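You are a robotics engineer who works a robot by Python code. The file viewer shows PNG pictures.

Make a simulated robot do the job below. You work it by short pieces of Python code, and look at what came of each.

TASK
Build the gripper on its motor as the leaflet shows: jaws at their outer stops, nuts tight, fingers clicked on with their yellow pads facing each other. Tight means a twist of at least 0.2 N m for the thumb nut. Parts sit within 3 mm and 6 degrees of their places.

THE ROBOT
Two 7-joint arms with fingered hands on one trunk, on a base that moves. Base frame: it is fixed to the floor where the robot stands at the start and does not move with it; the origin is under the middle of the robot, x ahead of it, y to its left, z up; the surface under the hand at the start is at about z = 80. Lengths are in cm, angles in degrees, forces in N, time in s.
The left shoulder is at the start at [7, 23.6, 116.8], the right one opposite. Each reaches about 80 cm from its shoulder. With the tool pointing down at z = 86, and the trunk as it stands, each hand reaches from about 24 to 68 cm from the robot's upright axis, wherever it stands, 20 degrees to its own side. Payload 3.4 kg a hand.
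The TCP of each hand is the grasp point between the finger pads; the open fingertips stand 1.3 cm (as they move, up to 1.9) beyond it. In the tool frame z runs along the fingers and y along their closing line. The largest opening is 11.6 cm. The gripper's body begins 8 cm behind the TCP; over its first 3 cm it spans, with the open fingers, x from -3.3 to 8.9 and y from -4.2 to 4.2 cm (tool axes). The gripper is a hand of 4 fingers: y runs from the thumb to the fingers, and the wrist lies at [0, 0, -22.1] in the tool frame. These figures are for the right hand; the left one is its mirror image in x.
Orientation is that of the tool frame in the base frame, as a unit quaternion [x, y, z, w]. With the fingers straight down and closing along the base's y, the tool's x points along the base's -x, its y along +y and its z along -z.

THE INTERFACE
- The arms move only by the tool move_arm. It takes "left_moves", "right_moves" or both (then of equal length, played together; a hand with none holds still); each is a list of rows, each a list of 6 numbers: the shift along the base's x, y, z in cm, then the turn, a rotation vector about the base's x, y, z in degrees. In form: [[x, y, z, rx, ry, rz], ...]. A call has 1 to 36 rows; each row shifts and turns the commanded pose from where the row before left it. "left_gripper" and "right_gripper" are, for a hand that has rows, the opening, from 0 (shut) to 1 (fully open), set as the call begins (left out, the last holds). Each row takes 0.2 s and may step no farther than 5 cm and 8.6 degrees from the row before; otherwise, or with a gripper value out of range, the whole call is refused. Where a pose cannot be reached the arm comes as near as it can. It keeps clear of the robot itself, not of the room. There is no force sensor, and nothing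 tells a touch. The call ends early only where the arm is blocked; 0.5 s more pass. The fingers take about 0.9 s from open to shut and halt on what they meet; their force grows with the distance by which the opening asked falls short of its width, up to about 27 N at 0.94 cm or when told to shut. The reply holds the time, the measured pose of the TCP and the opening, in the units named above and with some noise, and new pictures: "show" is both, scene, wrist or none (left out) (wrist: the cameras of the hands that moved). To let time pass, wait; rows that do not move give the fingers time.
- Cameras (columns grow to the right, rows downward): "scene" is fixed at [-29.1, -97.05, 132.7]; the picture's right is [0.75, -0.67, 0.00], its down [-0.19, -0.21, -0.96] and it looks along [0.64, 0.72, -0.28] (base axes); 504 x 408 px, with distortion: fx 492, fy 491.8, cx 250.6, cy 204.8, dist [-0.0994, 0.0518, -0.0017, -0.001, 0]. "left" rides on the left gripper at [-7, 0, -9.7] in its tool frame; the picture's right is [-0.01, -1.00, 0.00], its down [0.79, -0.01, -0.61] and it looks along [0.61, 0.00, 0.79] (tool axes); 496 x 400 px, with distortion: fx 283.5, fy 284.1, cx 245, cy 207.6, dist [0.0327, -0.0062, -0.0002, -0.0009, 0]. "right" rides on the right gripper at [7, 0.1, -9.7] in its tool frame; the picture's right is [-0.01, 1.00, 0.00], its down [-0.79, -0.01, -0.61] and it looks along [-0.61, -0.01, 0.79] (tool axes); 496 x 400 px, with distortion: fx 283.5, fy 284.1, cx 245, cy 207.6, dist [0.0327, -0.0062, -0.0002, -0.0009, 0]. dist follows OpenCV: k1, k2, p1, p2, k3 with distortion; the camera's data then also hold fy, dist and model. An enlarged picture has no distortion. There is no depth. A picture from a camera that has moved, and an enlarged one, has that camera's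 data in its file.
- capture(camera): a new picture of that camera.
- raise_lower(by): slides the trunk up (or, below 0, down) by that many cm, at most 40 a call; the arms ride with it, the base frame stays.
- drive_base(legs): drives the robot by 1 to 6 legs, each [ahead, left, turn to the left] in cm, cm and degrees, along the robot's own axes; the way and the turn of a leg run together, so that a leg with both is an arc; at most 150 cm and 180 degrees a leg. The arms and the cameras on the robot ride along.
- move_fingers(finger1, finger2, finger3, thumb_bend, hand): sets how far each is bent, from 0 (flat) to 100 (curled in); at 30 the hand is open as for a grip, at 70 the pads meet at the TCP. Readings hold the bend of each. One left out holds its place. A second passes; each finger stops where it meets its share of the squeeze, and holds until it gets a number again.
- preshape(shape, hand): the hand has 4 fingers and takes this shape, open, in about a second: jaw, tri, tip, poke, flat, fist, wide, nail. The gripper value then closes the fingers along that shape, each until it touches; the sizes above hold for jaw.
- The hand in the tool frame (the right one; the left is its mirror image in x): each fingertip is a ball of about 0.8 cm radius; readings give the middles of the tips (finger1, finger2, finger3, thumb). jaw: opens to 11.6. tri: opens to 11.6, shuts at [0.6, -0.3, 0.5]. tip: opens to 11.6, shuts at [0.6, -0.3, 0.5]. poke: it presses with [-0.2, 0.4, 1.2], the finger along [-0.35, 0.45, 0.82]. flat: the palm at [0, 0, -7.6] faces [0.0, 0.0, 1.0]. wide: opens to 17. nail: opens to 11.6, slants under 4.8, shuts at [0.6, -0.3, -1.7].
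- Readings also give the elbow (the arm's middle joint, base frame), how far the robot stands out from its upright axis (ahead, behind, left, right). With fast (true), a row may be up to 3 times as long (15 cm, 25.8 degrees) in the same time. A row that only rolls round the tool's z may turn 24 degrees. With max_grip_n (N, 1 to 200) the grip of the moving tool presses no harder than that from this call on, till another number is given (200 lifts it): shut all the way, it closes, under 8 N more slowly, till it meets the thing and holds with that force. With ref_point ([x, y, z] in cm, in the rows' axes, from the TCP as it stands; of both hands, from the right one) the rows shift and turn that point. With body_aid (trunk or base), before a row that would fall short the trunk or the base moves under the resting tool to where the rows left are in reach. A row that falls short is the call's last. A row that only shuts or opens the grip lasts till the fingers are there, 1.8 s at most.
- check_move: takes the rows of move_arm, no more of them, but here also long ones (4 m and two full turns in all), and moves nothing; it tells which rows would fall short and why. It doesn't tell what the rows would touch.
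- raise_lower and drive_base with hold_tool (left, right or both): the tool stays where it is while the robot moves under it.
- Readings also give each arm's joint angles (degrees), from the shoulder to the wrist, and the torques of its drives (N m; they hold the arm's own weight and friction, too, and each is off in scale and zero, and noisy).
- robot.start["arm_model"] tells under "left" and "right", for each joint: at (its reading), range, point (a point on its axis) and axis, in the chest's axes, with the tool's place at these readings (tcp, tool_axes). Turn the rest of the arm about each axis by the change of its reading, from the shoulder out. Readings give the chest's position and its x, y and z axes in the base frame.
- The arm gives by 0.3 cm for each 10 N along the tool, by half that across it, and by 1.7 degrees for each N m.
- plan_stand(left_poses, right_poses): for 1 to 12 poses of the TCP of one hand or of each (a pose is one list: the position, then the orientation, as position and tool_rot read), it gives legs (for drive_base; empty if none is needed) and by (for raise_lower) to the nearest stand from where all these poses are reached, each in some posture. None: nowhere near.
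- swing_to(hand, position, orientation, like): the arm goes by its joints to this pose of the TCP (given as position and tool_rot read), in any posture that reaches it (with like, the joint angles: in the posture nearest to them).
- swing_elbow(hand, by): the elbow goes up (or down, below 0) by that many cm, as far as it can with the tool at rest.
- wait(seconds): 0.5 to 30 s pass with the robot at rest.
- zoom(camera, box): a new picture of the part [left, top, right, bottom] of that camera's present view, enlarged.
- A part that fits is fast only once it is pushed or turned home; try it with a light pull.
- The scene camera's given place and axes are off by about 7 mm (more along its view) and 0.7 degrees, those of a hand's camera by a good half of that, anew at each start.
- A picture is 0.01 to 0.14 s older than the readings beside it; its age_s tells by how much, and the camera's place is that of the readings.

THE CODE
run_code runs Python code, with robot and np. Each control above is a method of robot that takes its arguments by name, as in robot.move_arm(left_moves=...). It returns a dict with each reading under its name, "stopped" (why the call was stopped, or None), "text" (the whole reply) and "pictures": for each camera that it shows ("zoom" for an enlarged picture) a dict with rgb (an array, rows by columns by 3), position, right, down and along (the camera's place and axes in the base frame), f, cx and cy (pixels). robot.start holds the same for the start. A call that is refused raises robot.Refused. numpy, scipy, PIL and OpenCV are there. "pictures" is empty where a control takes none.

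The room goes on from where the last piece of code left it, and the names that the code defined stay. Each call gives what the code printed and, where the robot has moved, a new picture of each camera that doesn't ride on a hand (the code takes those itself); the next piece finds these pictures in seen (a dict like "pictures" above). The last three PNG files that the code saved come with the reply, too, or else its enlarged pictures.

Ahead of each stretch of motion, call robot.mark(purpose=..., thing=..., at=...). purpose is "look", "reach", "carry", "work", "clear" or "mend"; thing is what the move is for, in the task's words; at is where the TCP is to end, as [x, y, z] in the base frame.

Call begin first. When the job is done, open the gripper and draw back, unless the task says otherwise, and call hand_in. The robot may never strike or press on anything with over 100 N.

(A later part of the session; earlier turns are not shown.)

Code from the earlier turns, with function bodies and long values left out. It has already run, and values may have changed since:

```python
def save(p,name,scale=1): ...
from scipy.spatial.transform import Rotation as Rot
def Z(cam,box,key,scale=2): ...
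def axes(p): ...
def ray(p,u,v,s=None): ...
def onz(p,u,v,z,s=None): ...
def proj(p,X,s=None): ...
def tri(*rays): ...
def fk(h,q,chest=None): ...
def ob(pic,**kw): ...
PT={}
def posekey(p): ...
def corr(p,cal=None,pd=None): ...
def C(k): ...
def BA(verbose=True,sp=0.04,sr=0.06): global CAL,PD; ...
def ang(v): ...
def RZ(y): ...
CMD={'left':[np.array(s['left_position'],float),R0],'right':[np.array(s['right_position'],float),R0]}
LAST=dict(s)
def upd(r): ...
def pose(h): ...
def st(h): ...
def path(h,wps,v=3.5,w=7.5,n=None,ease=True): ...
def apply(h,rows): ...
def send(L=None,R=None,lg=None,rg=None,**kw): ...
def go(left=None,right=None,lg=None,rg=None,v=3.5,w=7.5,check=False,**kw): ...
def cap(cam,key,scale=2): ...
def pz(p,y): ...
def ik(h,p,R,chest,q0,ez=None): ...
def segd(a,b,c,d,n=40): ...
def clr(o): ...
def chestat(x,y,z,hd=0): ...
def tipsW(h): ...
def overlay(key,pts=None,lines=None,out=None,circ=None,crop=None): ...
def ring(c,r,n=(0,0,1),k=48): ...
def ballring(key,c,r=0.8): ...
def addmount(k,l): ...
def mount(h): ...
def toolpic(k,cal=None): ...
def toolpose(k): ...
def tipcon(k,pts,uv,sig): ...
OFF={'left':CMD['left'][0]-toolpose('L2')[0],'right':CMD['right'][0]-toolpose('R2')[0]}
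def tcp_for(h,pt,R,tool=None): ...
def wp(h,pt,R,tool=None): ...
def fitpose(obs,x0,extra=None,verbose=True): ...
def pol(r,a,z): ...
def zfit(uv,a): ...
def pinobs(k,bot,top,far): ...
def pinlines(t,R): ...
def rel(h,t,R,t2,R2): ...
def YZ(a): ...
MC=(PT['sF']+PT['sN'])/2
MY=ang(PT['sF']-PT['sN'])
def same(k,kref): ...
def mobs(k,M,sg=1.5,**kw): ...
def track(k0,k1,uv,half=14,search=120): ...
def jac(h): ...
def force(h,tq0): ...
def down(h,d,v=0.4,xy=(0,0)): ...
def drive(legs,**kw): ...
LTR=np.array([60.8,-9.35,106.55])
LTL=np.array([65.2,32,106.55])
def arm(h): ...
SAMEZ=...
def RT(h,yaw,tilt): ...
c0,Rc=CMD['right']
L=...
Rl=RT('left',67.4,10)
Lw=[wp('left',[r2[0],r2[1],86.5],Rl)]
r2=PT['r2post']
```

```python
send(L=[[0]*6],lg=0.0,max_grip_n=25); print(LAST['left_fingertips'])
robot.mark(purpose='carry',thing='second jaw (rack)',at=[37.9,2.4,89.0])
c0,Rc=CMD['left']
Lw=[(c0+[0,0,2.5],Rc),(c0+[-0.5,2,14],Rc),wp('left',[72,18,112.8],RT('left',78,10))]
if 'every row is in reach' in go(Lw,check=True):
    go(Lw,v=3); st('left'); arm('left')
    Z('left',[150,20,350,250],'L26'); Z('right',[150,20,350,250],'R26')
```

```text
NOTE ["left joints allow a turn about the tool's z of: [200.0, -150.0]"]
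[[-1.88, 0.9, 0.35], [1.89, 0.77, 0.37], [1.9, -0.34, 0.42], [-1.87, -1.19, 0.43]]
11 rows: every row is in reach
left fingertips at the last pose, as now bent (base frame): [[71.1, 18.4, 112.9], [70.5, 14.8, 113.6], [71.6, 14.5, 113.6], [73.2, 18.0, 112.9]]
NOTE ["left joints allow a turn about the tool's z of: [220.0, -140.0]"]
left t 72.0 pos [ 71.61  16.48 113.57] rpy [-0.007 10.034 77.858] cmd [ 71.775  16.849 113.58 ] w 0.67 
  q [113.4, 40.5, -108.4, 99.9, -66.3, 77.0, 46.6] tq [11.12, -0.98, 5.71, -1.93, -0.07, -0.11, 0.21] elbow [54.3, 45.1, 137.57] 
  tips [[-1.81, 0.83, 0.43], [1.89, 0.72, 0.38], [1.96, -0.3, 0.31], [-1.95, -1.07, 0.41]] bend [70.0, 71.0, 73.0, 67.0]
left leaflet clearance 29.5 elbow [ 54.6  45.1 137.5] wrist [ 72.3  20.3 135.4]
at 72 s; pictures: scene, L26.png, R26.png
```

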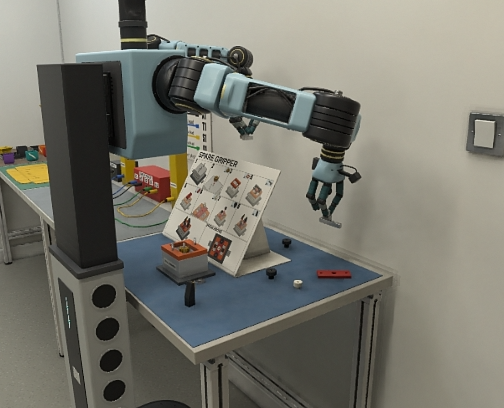

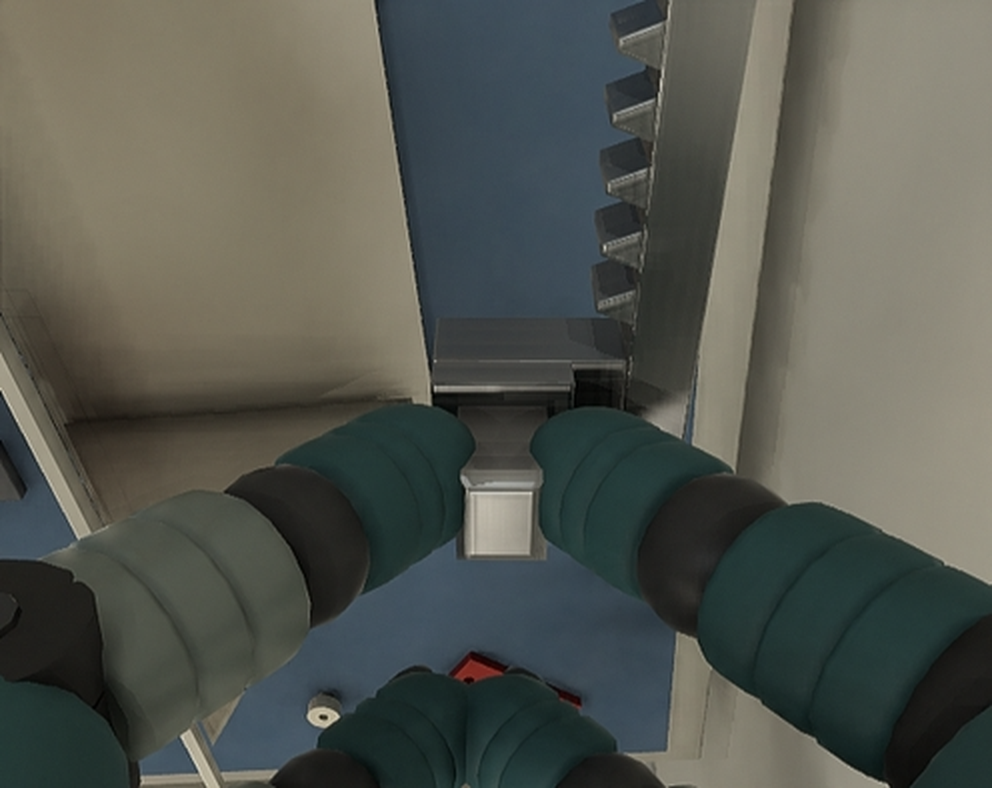

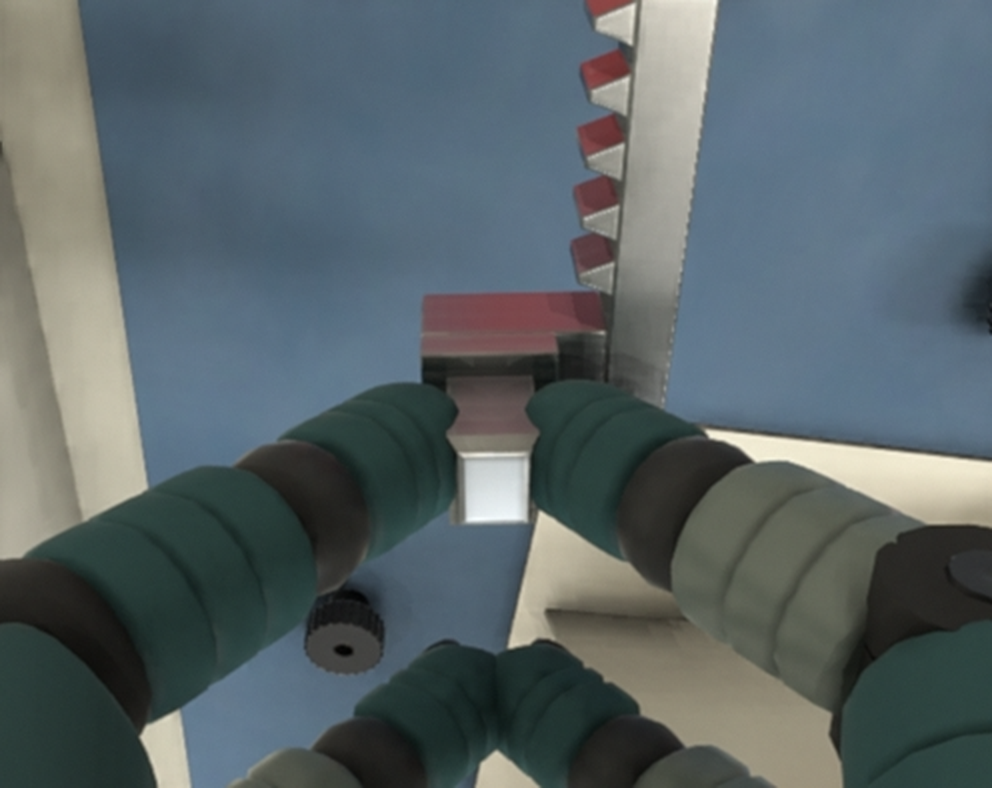

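```python
def MP(x,y,z): 
    p=MC+YZ(MY).apply([x,y,0]); return np.array([p[0],p[1],z])
robot.mark(purpose='carry',thing='jaws (racks)',at=[38.5,8.9,89.0])
drive([[-11.0,-1.3,0]]); 
for h in ('left','right'): print(h,CMD[h][0]-pose(h)[0]); OFF[h]=CMD[h][0]-pose(h)[0]
Rr=RT('right',MY+90,10)
Rw=[wp('right',[45,-18,96],RT('right',88,10)),wp('right',[39.5,-4,94],Rr),wp('right',MP(0,3.08,92.3),Rr)]
Lw=[wp('left',[48,21,112],RT('left',80,10)),wp('left',[40,26,100],RT('left',84,10))]
if 'every row is in reach' in go(Lw,Rw,check=True):
    go(Lw,Rw,v=3); st('left'); st('right')
    Z('right',[130,0,370,240],'R27');addmount('R27',LAST); Z('scene',[150,208,222,266],'S27'); cap('left','L27')
```

```text
[23.73  8.35 -4.  ] [12.88  7.82 -3.9 ] ['stands out: [53.0, 26.3, 46.4, 52.9]']
left [0.18  0.373 0.29 ]
right [-0.201  0.071 -0.001]
13 rows: left hand would fall short: row 9, 10, 11, 12, 13 (row 9: joint 4 at its end (1 is at the shoulder); short by 0.7 cm and 0.0 degrees; the last pose is in reach with the trunk moved by 10.0 cm; with body_aid the robot looks for a place from which the rows are in reach)
left fingertips at the last pose, as now bent (base frame): [[39.2, 26.1, 100.2], [38.9, 22.4, 101.0], [39.9, 22.3, 101.0], [41.1, 25.9, 100.3]]
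right fingertips at the last pose, as now bent (base frame): [[37.4, 7.1, 92.4], [38.2, 10.8, 93.1], [39.2, 10.7, 93.2], [39.3, 6.9, 92.5]]
at 74 s; pictures: scene
```

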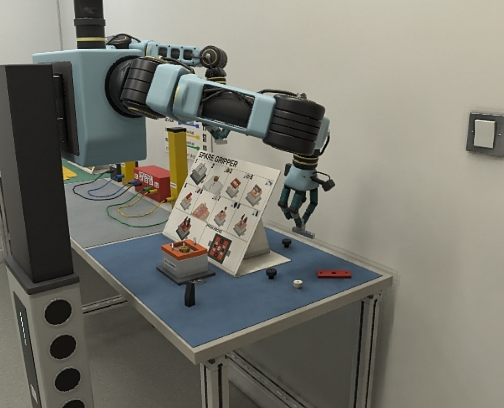

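```python
Lw=[wp('left',[50,21,111],RT('left',80,10)),wp('left',[45,23,96],RT('left',84,10))]
if 'every row is in reach' in go(Lw,Rw,check=True):
    go(Lw,Rw,v=3); st('left'); st('right')
    Z('right',[130,0,370,240],'R27');addmount('R27',LAST); Z('scene',[150,208,222,266],'S27'); cap('left','L27')
```

```text
13 rows: every row is in reach
left fingertips at the last pose, as now bent (base frame): [[44.2, 23.2, 96.2], [43.9, 19.4, 97.0], [44.9, 19.3, 97.0], [46.1, 23.0, 96.3]]
right fingertips at the last pose, as now bent (base frame): [[37.4, 7.1, 92.4], [38.2, 10.8, 93.1], [39.2, 10.7, 93.2], [39.3, 6.9, 92.5]]
NOTE ["left joints allow a turn about the tool's z of: [250.0, -100.0]", "right joints allow a turn about the tool's z of: [280.0, -130.0]"]
left t 78.4 pos [44.89 21.29 97.1 ] rpy [ 0.348 10.179 83.843] cmd [44.993 21.599 97.112] w 0.67 
  q [98.0, 62.1, -123.1, 137.0, -103.9, 60.0, 73.5] tq [7.13, -0.03, 4.38, 1.11, -0.15, -0.11, 0.16] elbow [38.01, 52.45, 130.09] 
  tips [[-1.81, 0.83, 0.43], [1.89, 0.72, 0.38], [1.96, -0.3, 0.31], [-1.95, -1.07, 0.41]] bend [70.0, 71.0, 73.0, 67.0]
right t 78.4 pos [38.46  8.82 93.25] rpy [ -0.191 -10.164  83.914] cmd [38.363  8.954 93.121] w 0.25 
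  q [54.4, 22.1, -92.5, 123.7, 51.2, -85.1, -77.2] tq [8.88, -1.18, 4.08, 3.57, -0.12, 0.19, -0.17] elbow [38.53, -25.41, 114.22] 
  tips [[1.94, 0.93, 0.41], [-1.95, 0.42, 0.36], [-1.95, -0.48, 0.25], [1.93, -1.0, 0.51]] bend [70.0, 72.0, 72.0, 68.0]
at 78 s; pictures: scene, R27.png, S27.png, L27.png
```

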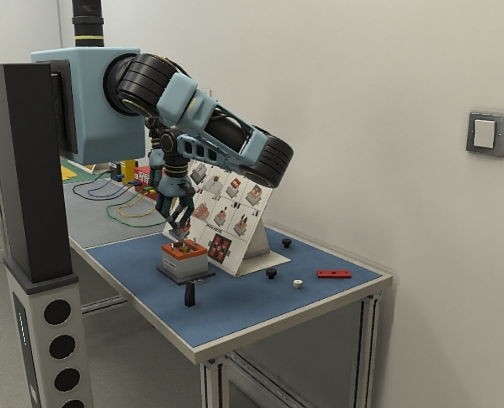

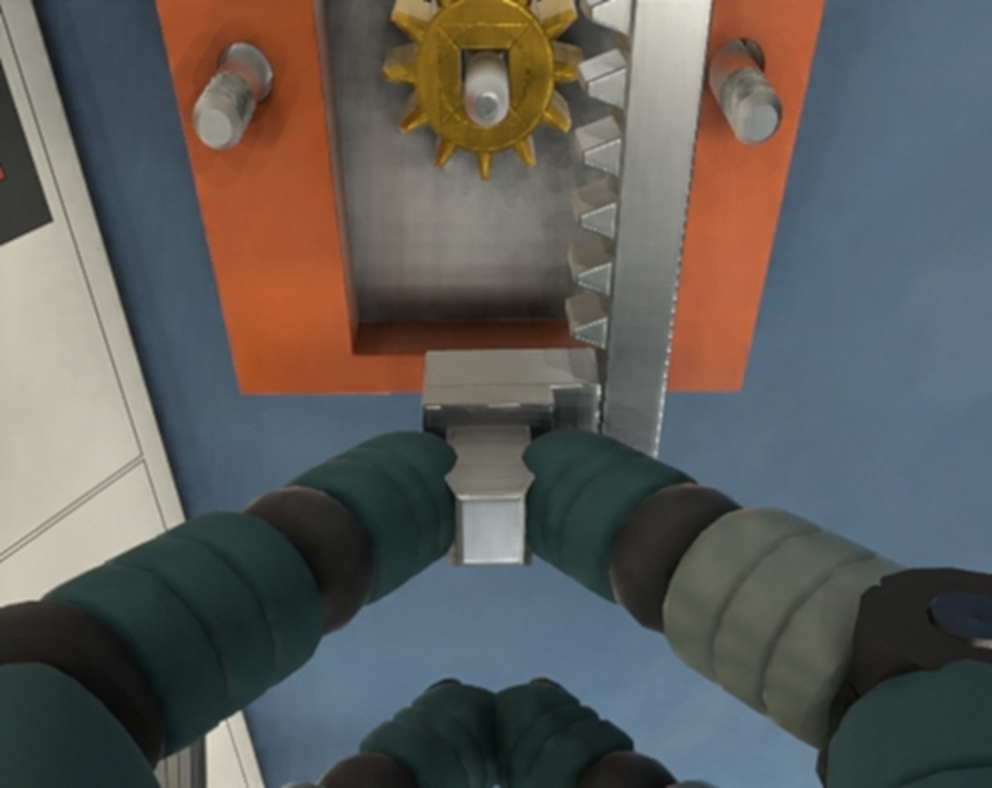

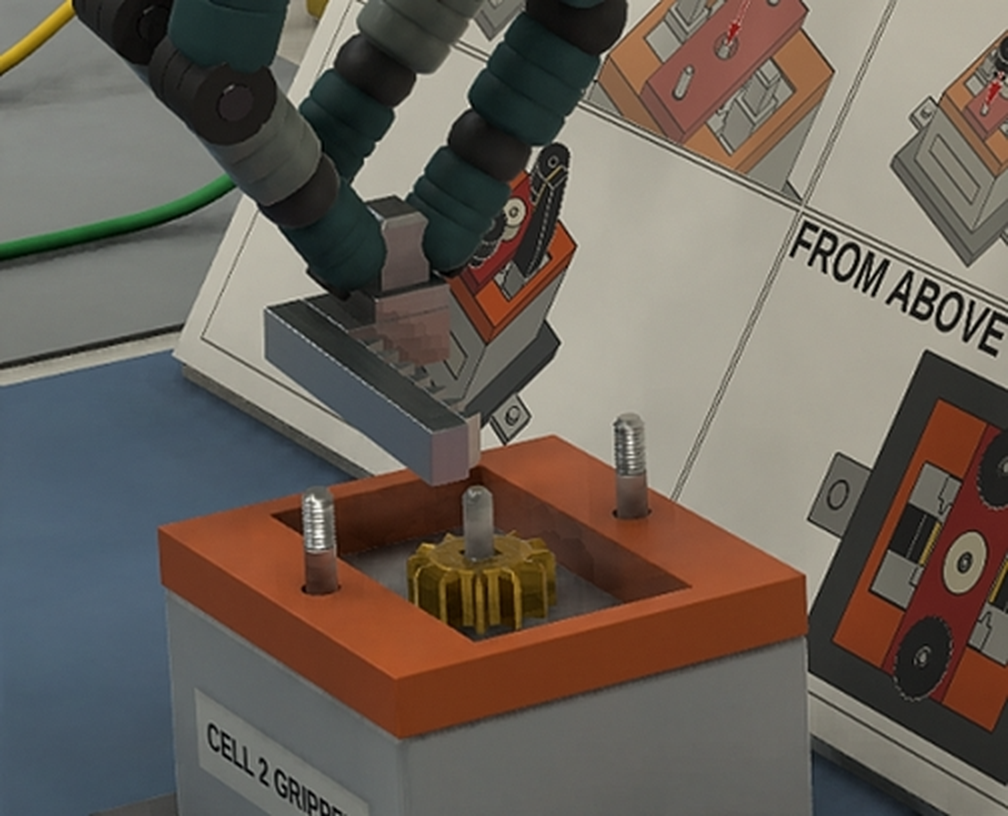

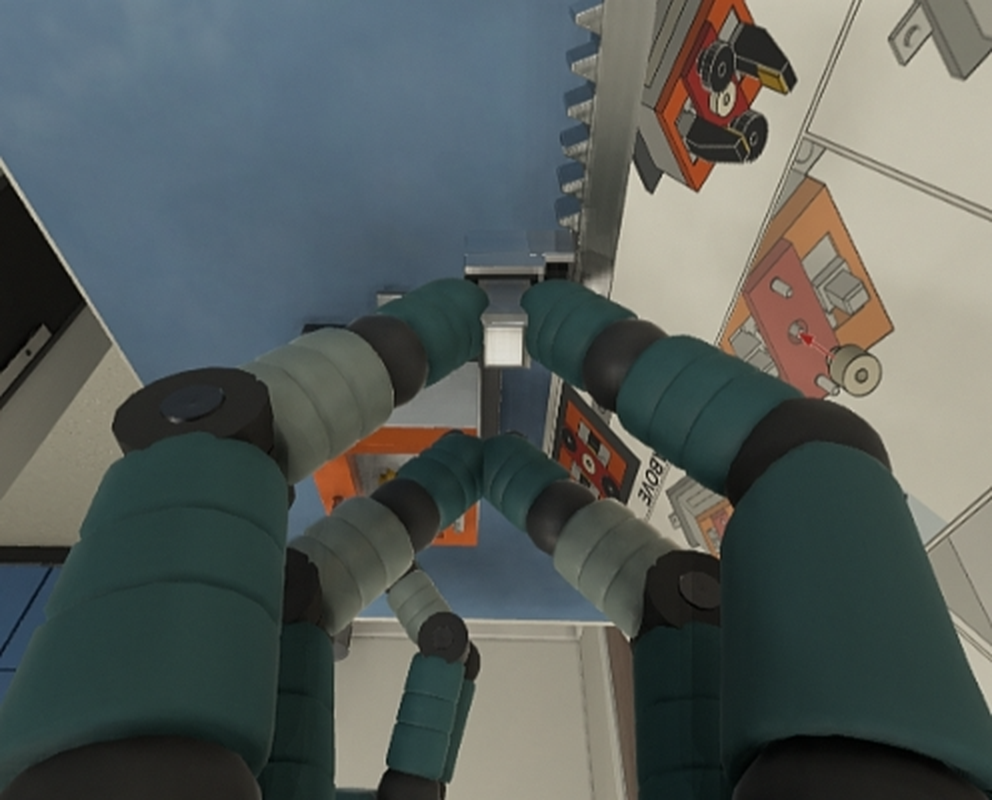

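```python
ob('R27',sF=(215,128,2),sN=(760,123,2),sh=(487,104,2),gFL=(241,394),gNL=(741,389),vFL=(353,354))
ob('S27',sF=(627,418,2.5),sN=(316,492,2.5),sh=(476,491,2.5),gNL=(159,527),gFL=(553,436),gFR=(805,575),gNR=(398,679),vNL=(271,514),vFL=(483,466),vFR=(692,586),vNR=(472,642))
ob('R15',sF=(235,512,2),sN=(806,509,2),sh=(521,470,2),gFR=(103,22),gNR=(954,17),gNL=(780,648),gFL=(254,652),vFR=(309,93),vNR=(746,90),vNL=(663,618),vFL=(373,620))
SAMEZ+=[['gFL','gNL','gFR','gNR','vFL','vNL','vFR','vNR']]
BA(True,sp=.09,sr=.1)
MC=(PT['sF']+PT['sN'])/2; MY=ang(PT['sF']-PT['sN'])
def inM(p): q=YZ(MY).inv().apply(np.array(p)-MC); return np.array([q[0],q[1],p[2]])
for n in ['sF','sN','sh','vFL','vNL','vFR','vNR','gFL','gNR','mNR']: print(n,inM(PT[n]))
RM=dict(post=[0,0,0],bt=[-2.25,.9,-1.94],bb=[-2.25,.9,-3.03],at=[-2.25,-5.65,-1.94],ab=[-2.25,-5.65,-3.03],it=[-1.47,-5.65,-1.94],ib=[-1.47,-5.65,-3.03],
 pe=[.79,-.87,-1.41],pf=[-.79,-.87,-1.41],peb=[.79,-.87,-3.03],ph=[.79,.89,-1.41],pg=[-.79,.89,-1.41])
for k in range(7): RM['t%d'%k]=[-1.04,-1.495-.628*k,-1.94]
RM={k:np.array(v,float) for k,v in RM.items()}
def box(x0,x1,y0,y1,z0,z1):
    c=[[x0,y0],[x1,y0],[x1,y1],[x0,y1],[x0,y0]]
    return [np.array([[*p,z] for p in c]) for z in (z0,z1)]+[np.array([[*p,z0],[*p,z1]]) for p in c[:4]]
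def racklines(t,R):
    L=box(-2.25,-1.47,-5.65,.9,-3.03,-1.94)+box(-.79,.79,-.87,.89,-3.03,-1.41)+box(-.5,.5,-.6,.6,-1.41,-.15)
    for k in range(7): y=-1.495-.628*k; L.append(np.array([[-1.47,y-.2,-1.94],[-1.04,y,-1.94],[-1.47,y+.2,-1.94]]))
    return [t+R.apply(l) for l in L]
o=mobs('S27',RM,bt=(265,308),bb=(266,359),at=(432,433),ab=(433,485),it=(467,426),ib=(468,478))
o+=mobs('R27',RM,2,post=(492,530),pe=(423,407),pf=(552,405),peb=(427,351))+mobs('R27',RM,3,t0=(574,324),t1=(577,272),t2=(580,215),t3=(583,152),t4=(588,84))
t,Rk=fitpose(o,list(MP(0,3,92.8))+[0,0,-6]); print(inM(t),(YZ(MY).inv()*Rk).as_euler('xyz',degrees=True))
overlay('R27',None,racklines(t,Rk)); overlay('S27',None,racklines(t,Rk))
```

```text
cost 51.437199998819835 n 652
scene [-0.024 -0.266 -0.946  0.445  0.185  0.384] +- [0.193 0.183 0.205 0.076 0.083 0.067]
left [-0.012 -0.251  0.332  0.002 -0.073 -0.503] +- [0.037 0.055 0.084 0.082 0.09  0.105]
right [-0.165  0.169 -0.09   0.103  0.077 -0.147] +- [0.049 0.056 0.084 0.082 0.101 0.09 ]
  big ('L18', 'nut2') [-0.279  3.317]
sF [ 3.3   -0.    89.046]
sN [-3.3   -0.    89.036]
sh [-0.006  0.004 88.304]
vFL [ 2.233  3.997 87.124]
vNL [-2.345  3.974 87.131]
vFR [ 2.228 -4.134 87.129]
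vNR [-2.355 -4.146 87.123]
gFL [ 4.226  4.735 87.122]
gNR [-4.307 -4.863 87.123]
mNR [-4.204 -4.749 85.839]
rms 0.98 sd [0.017 0.018 0.024 0.246 0.488 0.226]
[-0.03   2.882 93.203] [ 5.784 -1.146  0.223]
at 78 s; pictures: R27_o.png, S27_o.png
```

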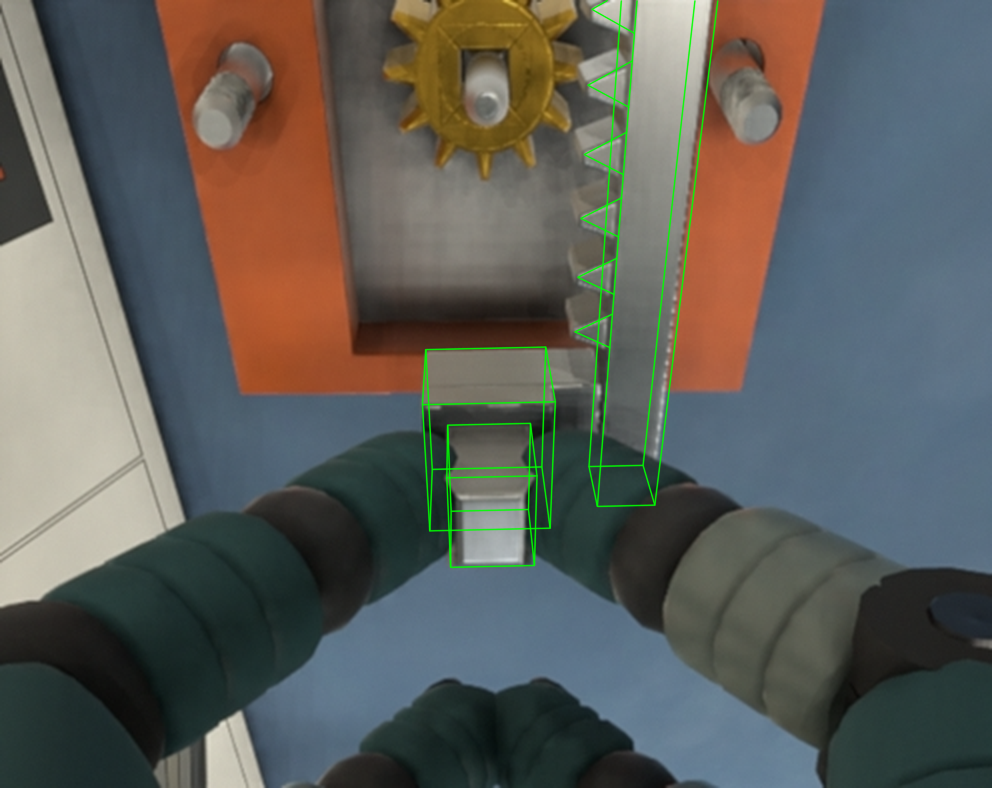

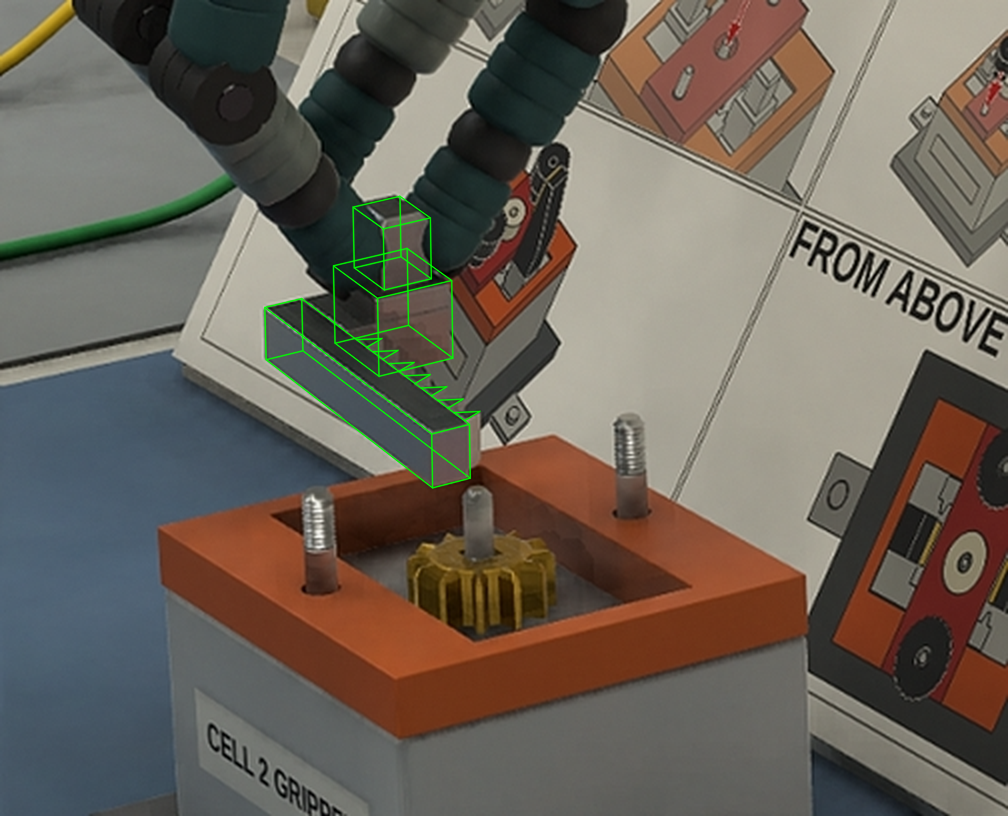

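```python
w1=rel('right',t,Rk,MP(0.02,3.0,90.45),YZ(MY)*Rot.from_euler('x',-0.3,degrees=True))
go(right=[(w1[0]+[0,0,1.2],w1[1]),w1],v=0.9,w=4); st('right')
Z('right',[130,0,370,240],'R28');addmount('R28',LAST); Z('scene',[155,222,211,267],'S28')
```

```text
NOTE ["right joints allow a turn about the tool's z of: [270.0, -110.0]"]
right t 79.9 pos [38.45  9.   90.11] rpy [ 1.035 -4.166 83.877] cmd [38.433  9.06  90.169] w 0.25 
  q [53.5, 16.9, -95.3, 115.5, 51.6, -87.0, -77.9] tq [8.85, -0.91, 3.94, 4.04, -0.12, 0.15, -0.19] elbow [39.18, -23.13, 113.59] 
  tips [[1.94, 0.93, 0.41], [-1.95, 0.42, 0.36], [-1.95, -0.48, 0.25], [1.93, -1.0, 0.51]] bend [70.0, 72.0, 72.0, 68.0]
at 80 s; pictures: scene, R28.png, S28.png
```

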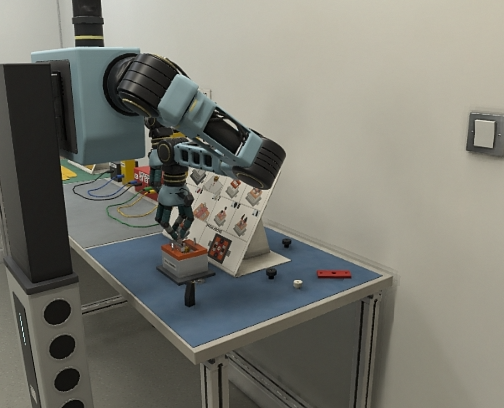

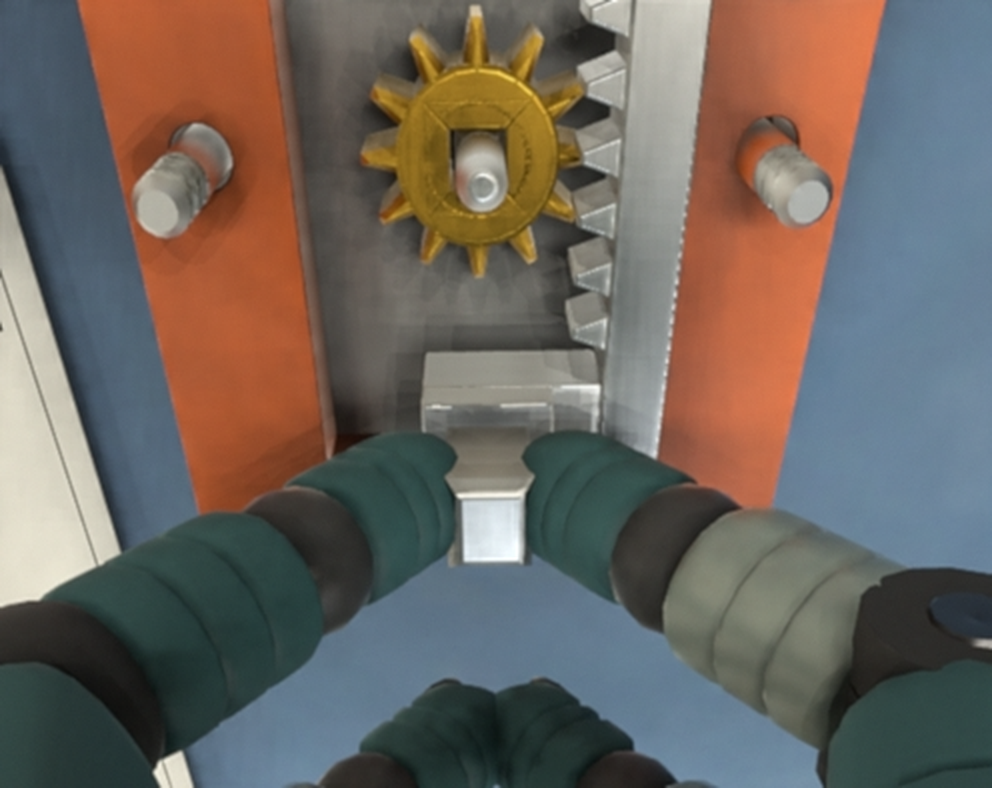

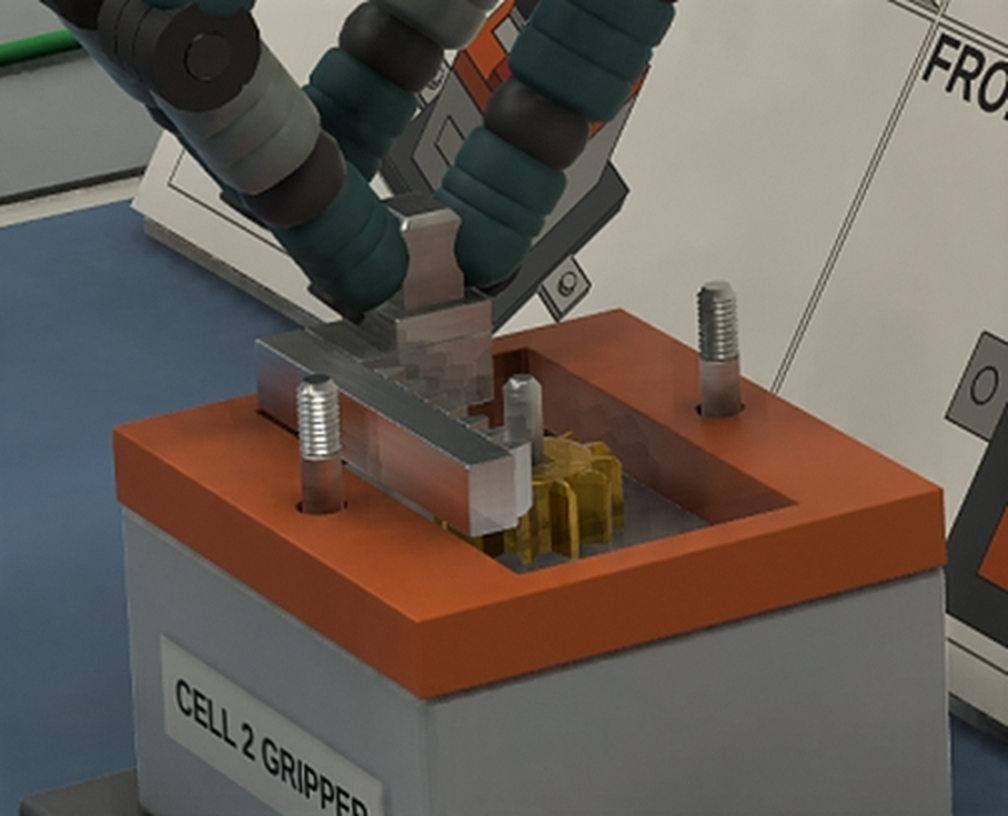

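```python
ob('R28',sF=(157,214,2),sN=(808,202,2),sh=(483,186,2))
ob('S28',sF=(717,287,2.5),sN=(317,380,2.5),sh=(520,379,2.5),gNL=(113,427),gFL=(622,309),gFR=(943,490),gNR=(417,622),vFL=(529,348),vFR=(798,503),vNR=(513,574))
BA(False,sp=.09,sr=.1)
o=mobs('S28',RM,bt=(256,341),bb=(258,409),at=(471,466),ab=(472,536),it=(515,455),ib=(517,526))
o+=mobs('R28',RM,2,post=(492,530),pe=(423,406),pf=(552,404),peb=(427,352))+mobs('R28',RM,3,t0=(574,324),t1=(577,272),t2=(580,215),t3=(583,152),t4=(588,84))
t,Rk=fitpose(o,list(MP(0,3,90.5))+[0,0,-6]); print(inM(t),(YZ(MY).inv()*Rk).as_euler('xyz',degrees=True))
for n in ('bb','ab','peb'): print(n,inM(t+Rk.apply(RM[n])))
print('gap',inM(t+Rk.apply([-1.04,-1.495-.628*2.5,-3.03])))
print('pinion teeth',[inM(onz(C('R28'),*uv,86.82)) for uv in [(361,160),(478,277),(475,8)]])
```

```text
rms 0.93 sd [0.016 0.014 0.022 0.182 0.44  0.184]
[-0.057  3.096 90.191] [-0.009  0.306  0.561]
bb [-2.332  3.973 87.173]
ab [-2.267 -2.576 87.174]
peb [ 0.726  2.233 87.157]
gap [-1.083  0.02  87.168]
pinion teeth [array([ 1.415,  0.055, 86.82 ]), array([ 0.032,  1.426, 86.82 ]), array([ 0.038, -1.417, 86.82 ])]
at 80 s; pictures: none, as the robot has not moved
```

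```python
robot.mark(purpose='work',thing='first jaw into the frame, in mesh with the pinion',at=(pose('right')[0]+[0,0,-1.3]).tolist())
w1=rel('right',t,Rk,MP(0.03,3.02,90.22),YZ(MY+0.1))
tq0=LAST['right_joint torques']; z0=pose('right')[0][2]
rows=np.vstack([path('right',[w1],n=1),np.zeros((1,6)),np.tile([0,0,-0.22,0,0,0],(3,1))])
send(R=rows); F=force('right',tq0); print(F,pose('right')[0][2]-z0)
Z('right',[130,0,370,240],'R29'); Z('scene',[155,222,211,267],'S29')
```

```text
NOTE ["right joints allow a turn about the tool's z of: [270.0, -110.0]"]
[-0.295 -1.464  1.117] -0.4899999999999949
at 81 s; pictures: scene, R29.png, S29.png
```

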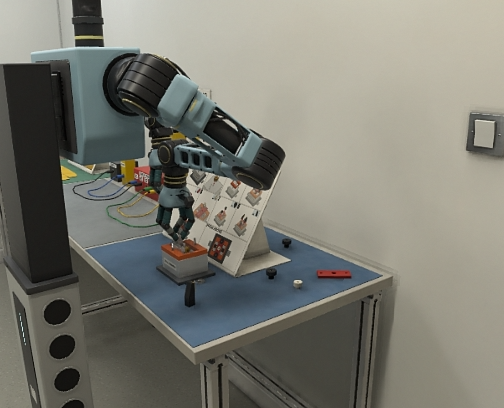

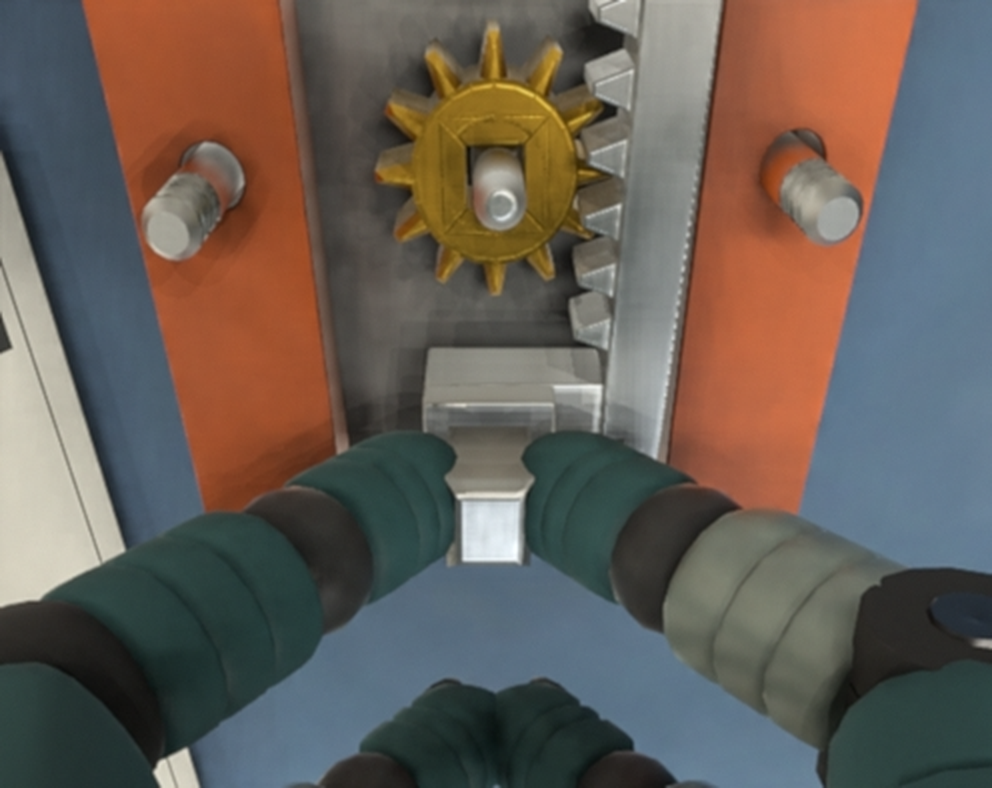

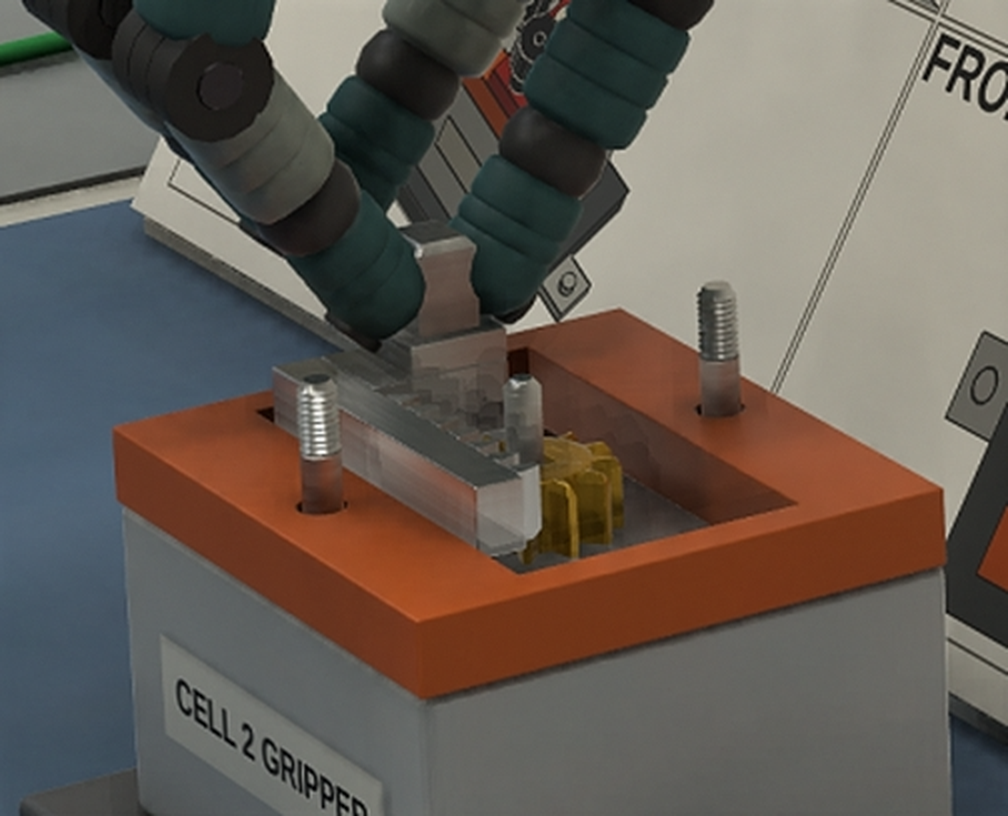

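```python
ob('R29',sF=(167,236,2),sN=(840,216,2),sh=(500,207,2)); BA(False,sp=.09,sr=.1)
o=mobs('S29',RM,bt=(274,368),at=(476,486),ab=(477,555),it=(521,476),ib=(522,546))
o+=mobs('R29',RM,2,post=(492,530),pe=(425,404),pf=(554,402),peb=(429,349))+mobs('R29',RM,3,t0=(578,323),t1=(581,271),t2=(585,214),t3=(590,152),t4=(595,84))
t,Rk=fitpose(o,list(MP(0,3,90.0))+[0,0,-6]); print(inM(t),(YZ(MY).inv()*Rk).as_euler('xyz',degrees=True))
for n in ('bb','ab','peb'): print(n,inM(t+Rk.apply(RM[n])))
print('gap',inM(t+Rk.apply([-1.04,-1.495-.628*2.5,-3.03])))
print('pinion teeth',[inM(onz(C('R29'),*uv,86.82)) for uv in [(376,178),(496,295),(492,24)]])
Z('right',[245,15,325,110],'R29b')
```

```text
rms 1.2 sd [0.017 0.017 0.028 0.241 0.539 0.22 ]
[ 0.15   3.03  89.742] [-1.497  0.285 -1.166]
bb [-2.098  3.896 86.701]
ab [-2.231 -2.65  86.872]
peb [ 0.905  2.065 86.732]
gap [-0.969 -0.091 86.799]
pinion teeth [array([ 1.399,  0.058, 86.82 ]), array([ 0.014,  1.421, 86.82 ]), array([ 0.036, -1.395, 86.82 ])]
at 81 s; pictures: R29b.png
```

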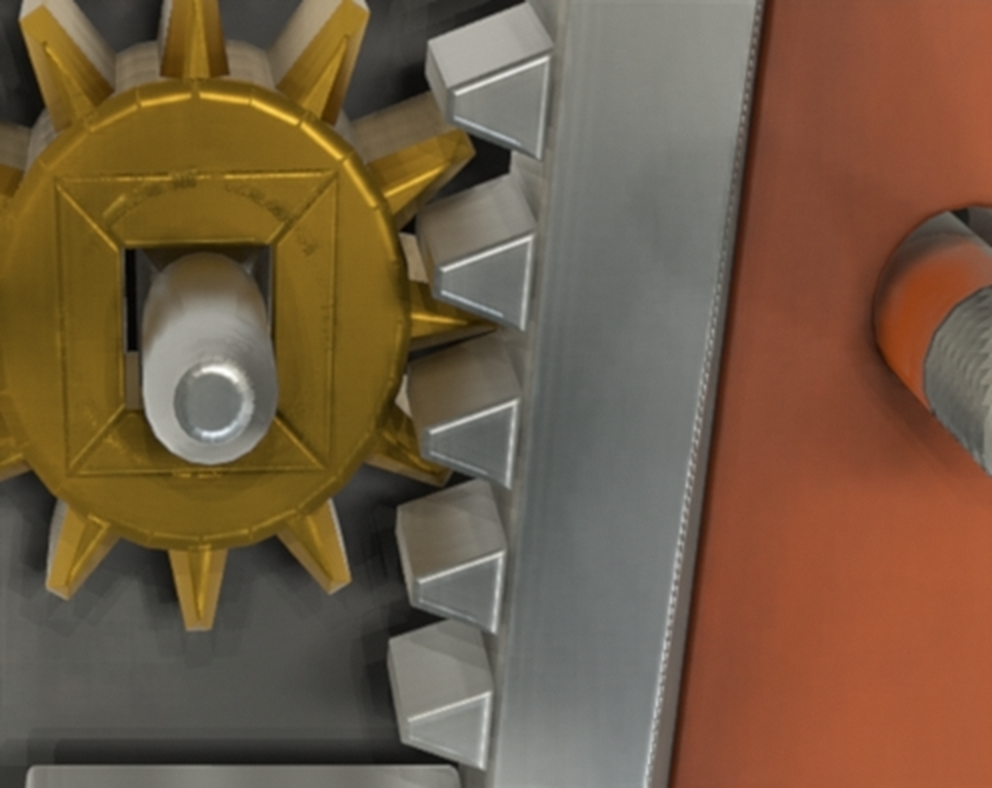

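```python
d=YZ(MY).apply([-0.14,0.03,0])
send(R=[[d[0],d[1],0,0,0,0],[0,0,-0.05,0,0,0],[0,0,-0.2,0,0,0],[0,0,-0.2,0,0,0]]); F=force('right',tq0); print(F,pose('right')[0][2]-z0)
Z('right',[130,0,370,240],'R30'); Z('scene',[155,222,211,267],'S30')
```

```text
NOTE ["right joints allow a turn about the tool's z of: [270.0, -110.0]"]
[-0.116 -0.977  0.185] -0.9500000000000028
at 82 s; pictures: scene, R30.png, S30.png
```

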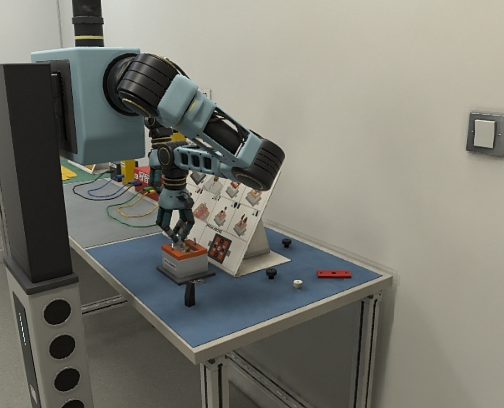

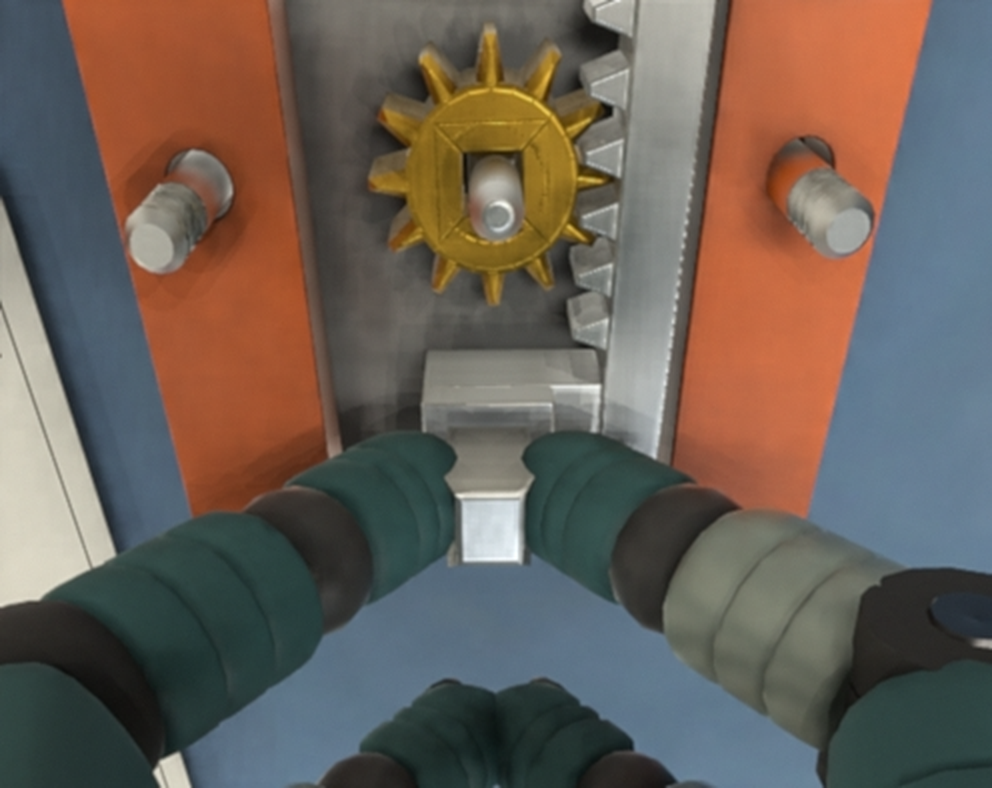

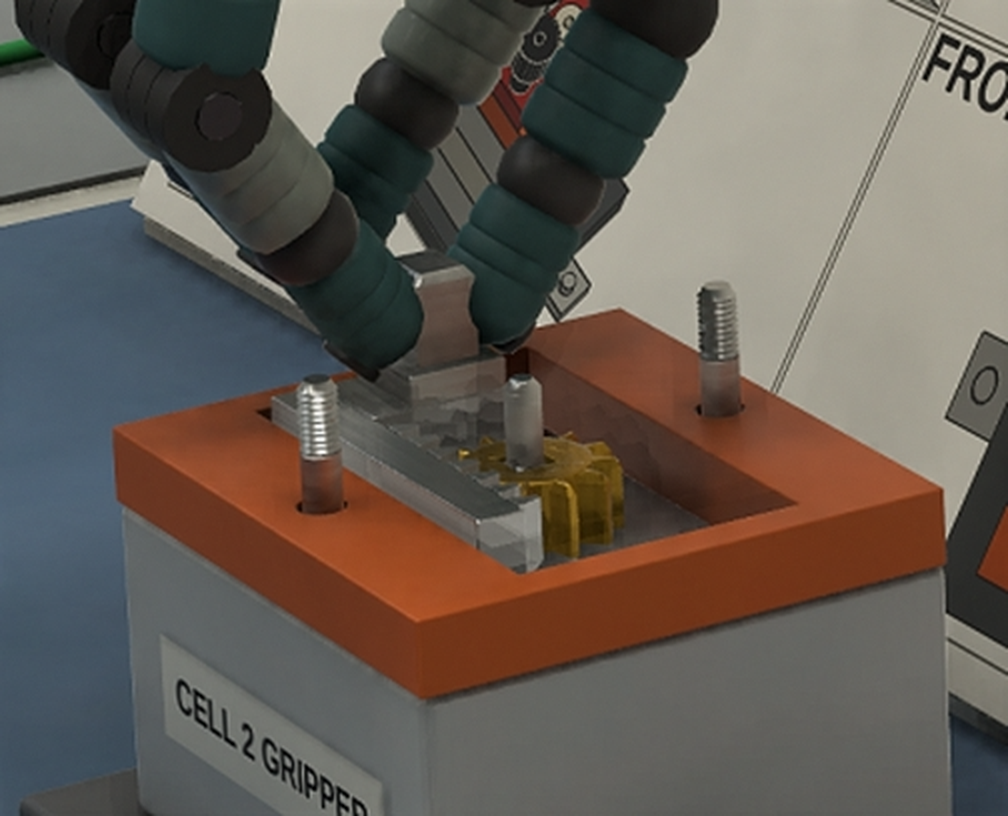

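```python
d=YZ(MY).apply([-0.04,0.14,0])
send(R=[[0,0,-0.22,0,0,0],[0,0,-0.2,0,0,0],[d[0]/2,d[1]/2,-0.03,0,0,0],[d[0]/2,d[1]/2,0,0,0,0]]); F=force('right',tq0); print(F,pose('right')[0][2]-z0); st('right')
Z('right',[130,0,370,240],'R31'); Z('scene',[155,222,211,267],'S31')
```

```text
NOTE ["right joints allow a turn about the tool's z of: [270.0, -110.0]"]
[ 1.576 -3.16   5.196] -1.0799999999999983
right t 83.6 pos [38.59  8.99 89.03] rpy [ 0.467 -3.788 83.252] cmd [38.366  9.162 88.637] w 0.26 
  q [52.7, 16.3, -96.5, 113.7, 49.9, -86.0, -77.7] tq [7.16, -2.0, 2.76, 3.6, 0.25, 0.32, -0.01] elbow [38.99, -22.87, 112.83] 
  tips [[1.94, 0.93, 0.41], [-1.95, 0.42, 0.36], [-1.95, -0.48, 0.25], [1.93, -1.0, 0.51]] bend [70.0, 72.0, 72.0, 68.0]
at 84 s; pictures: scene, R31.png, S31.png
```

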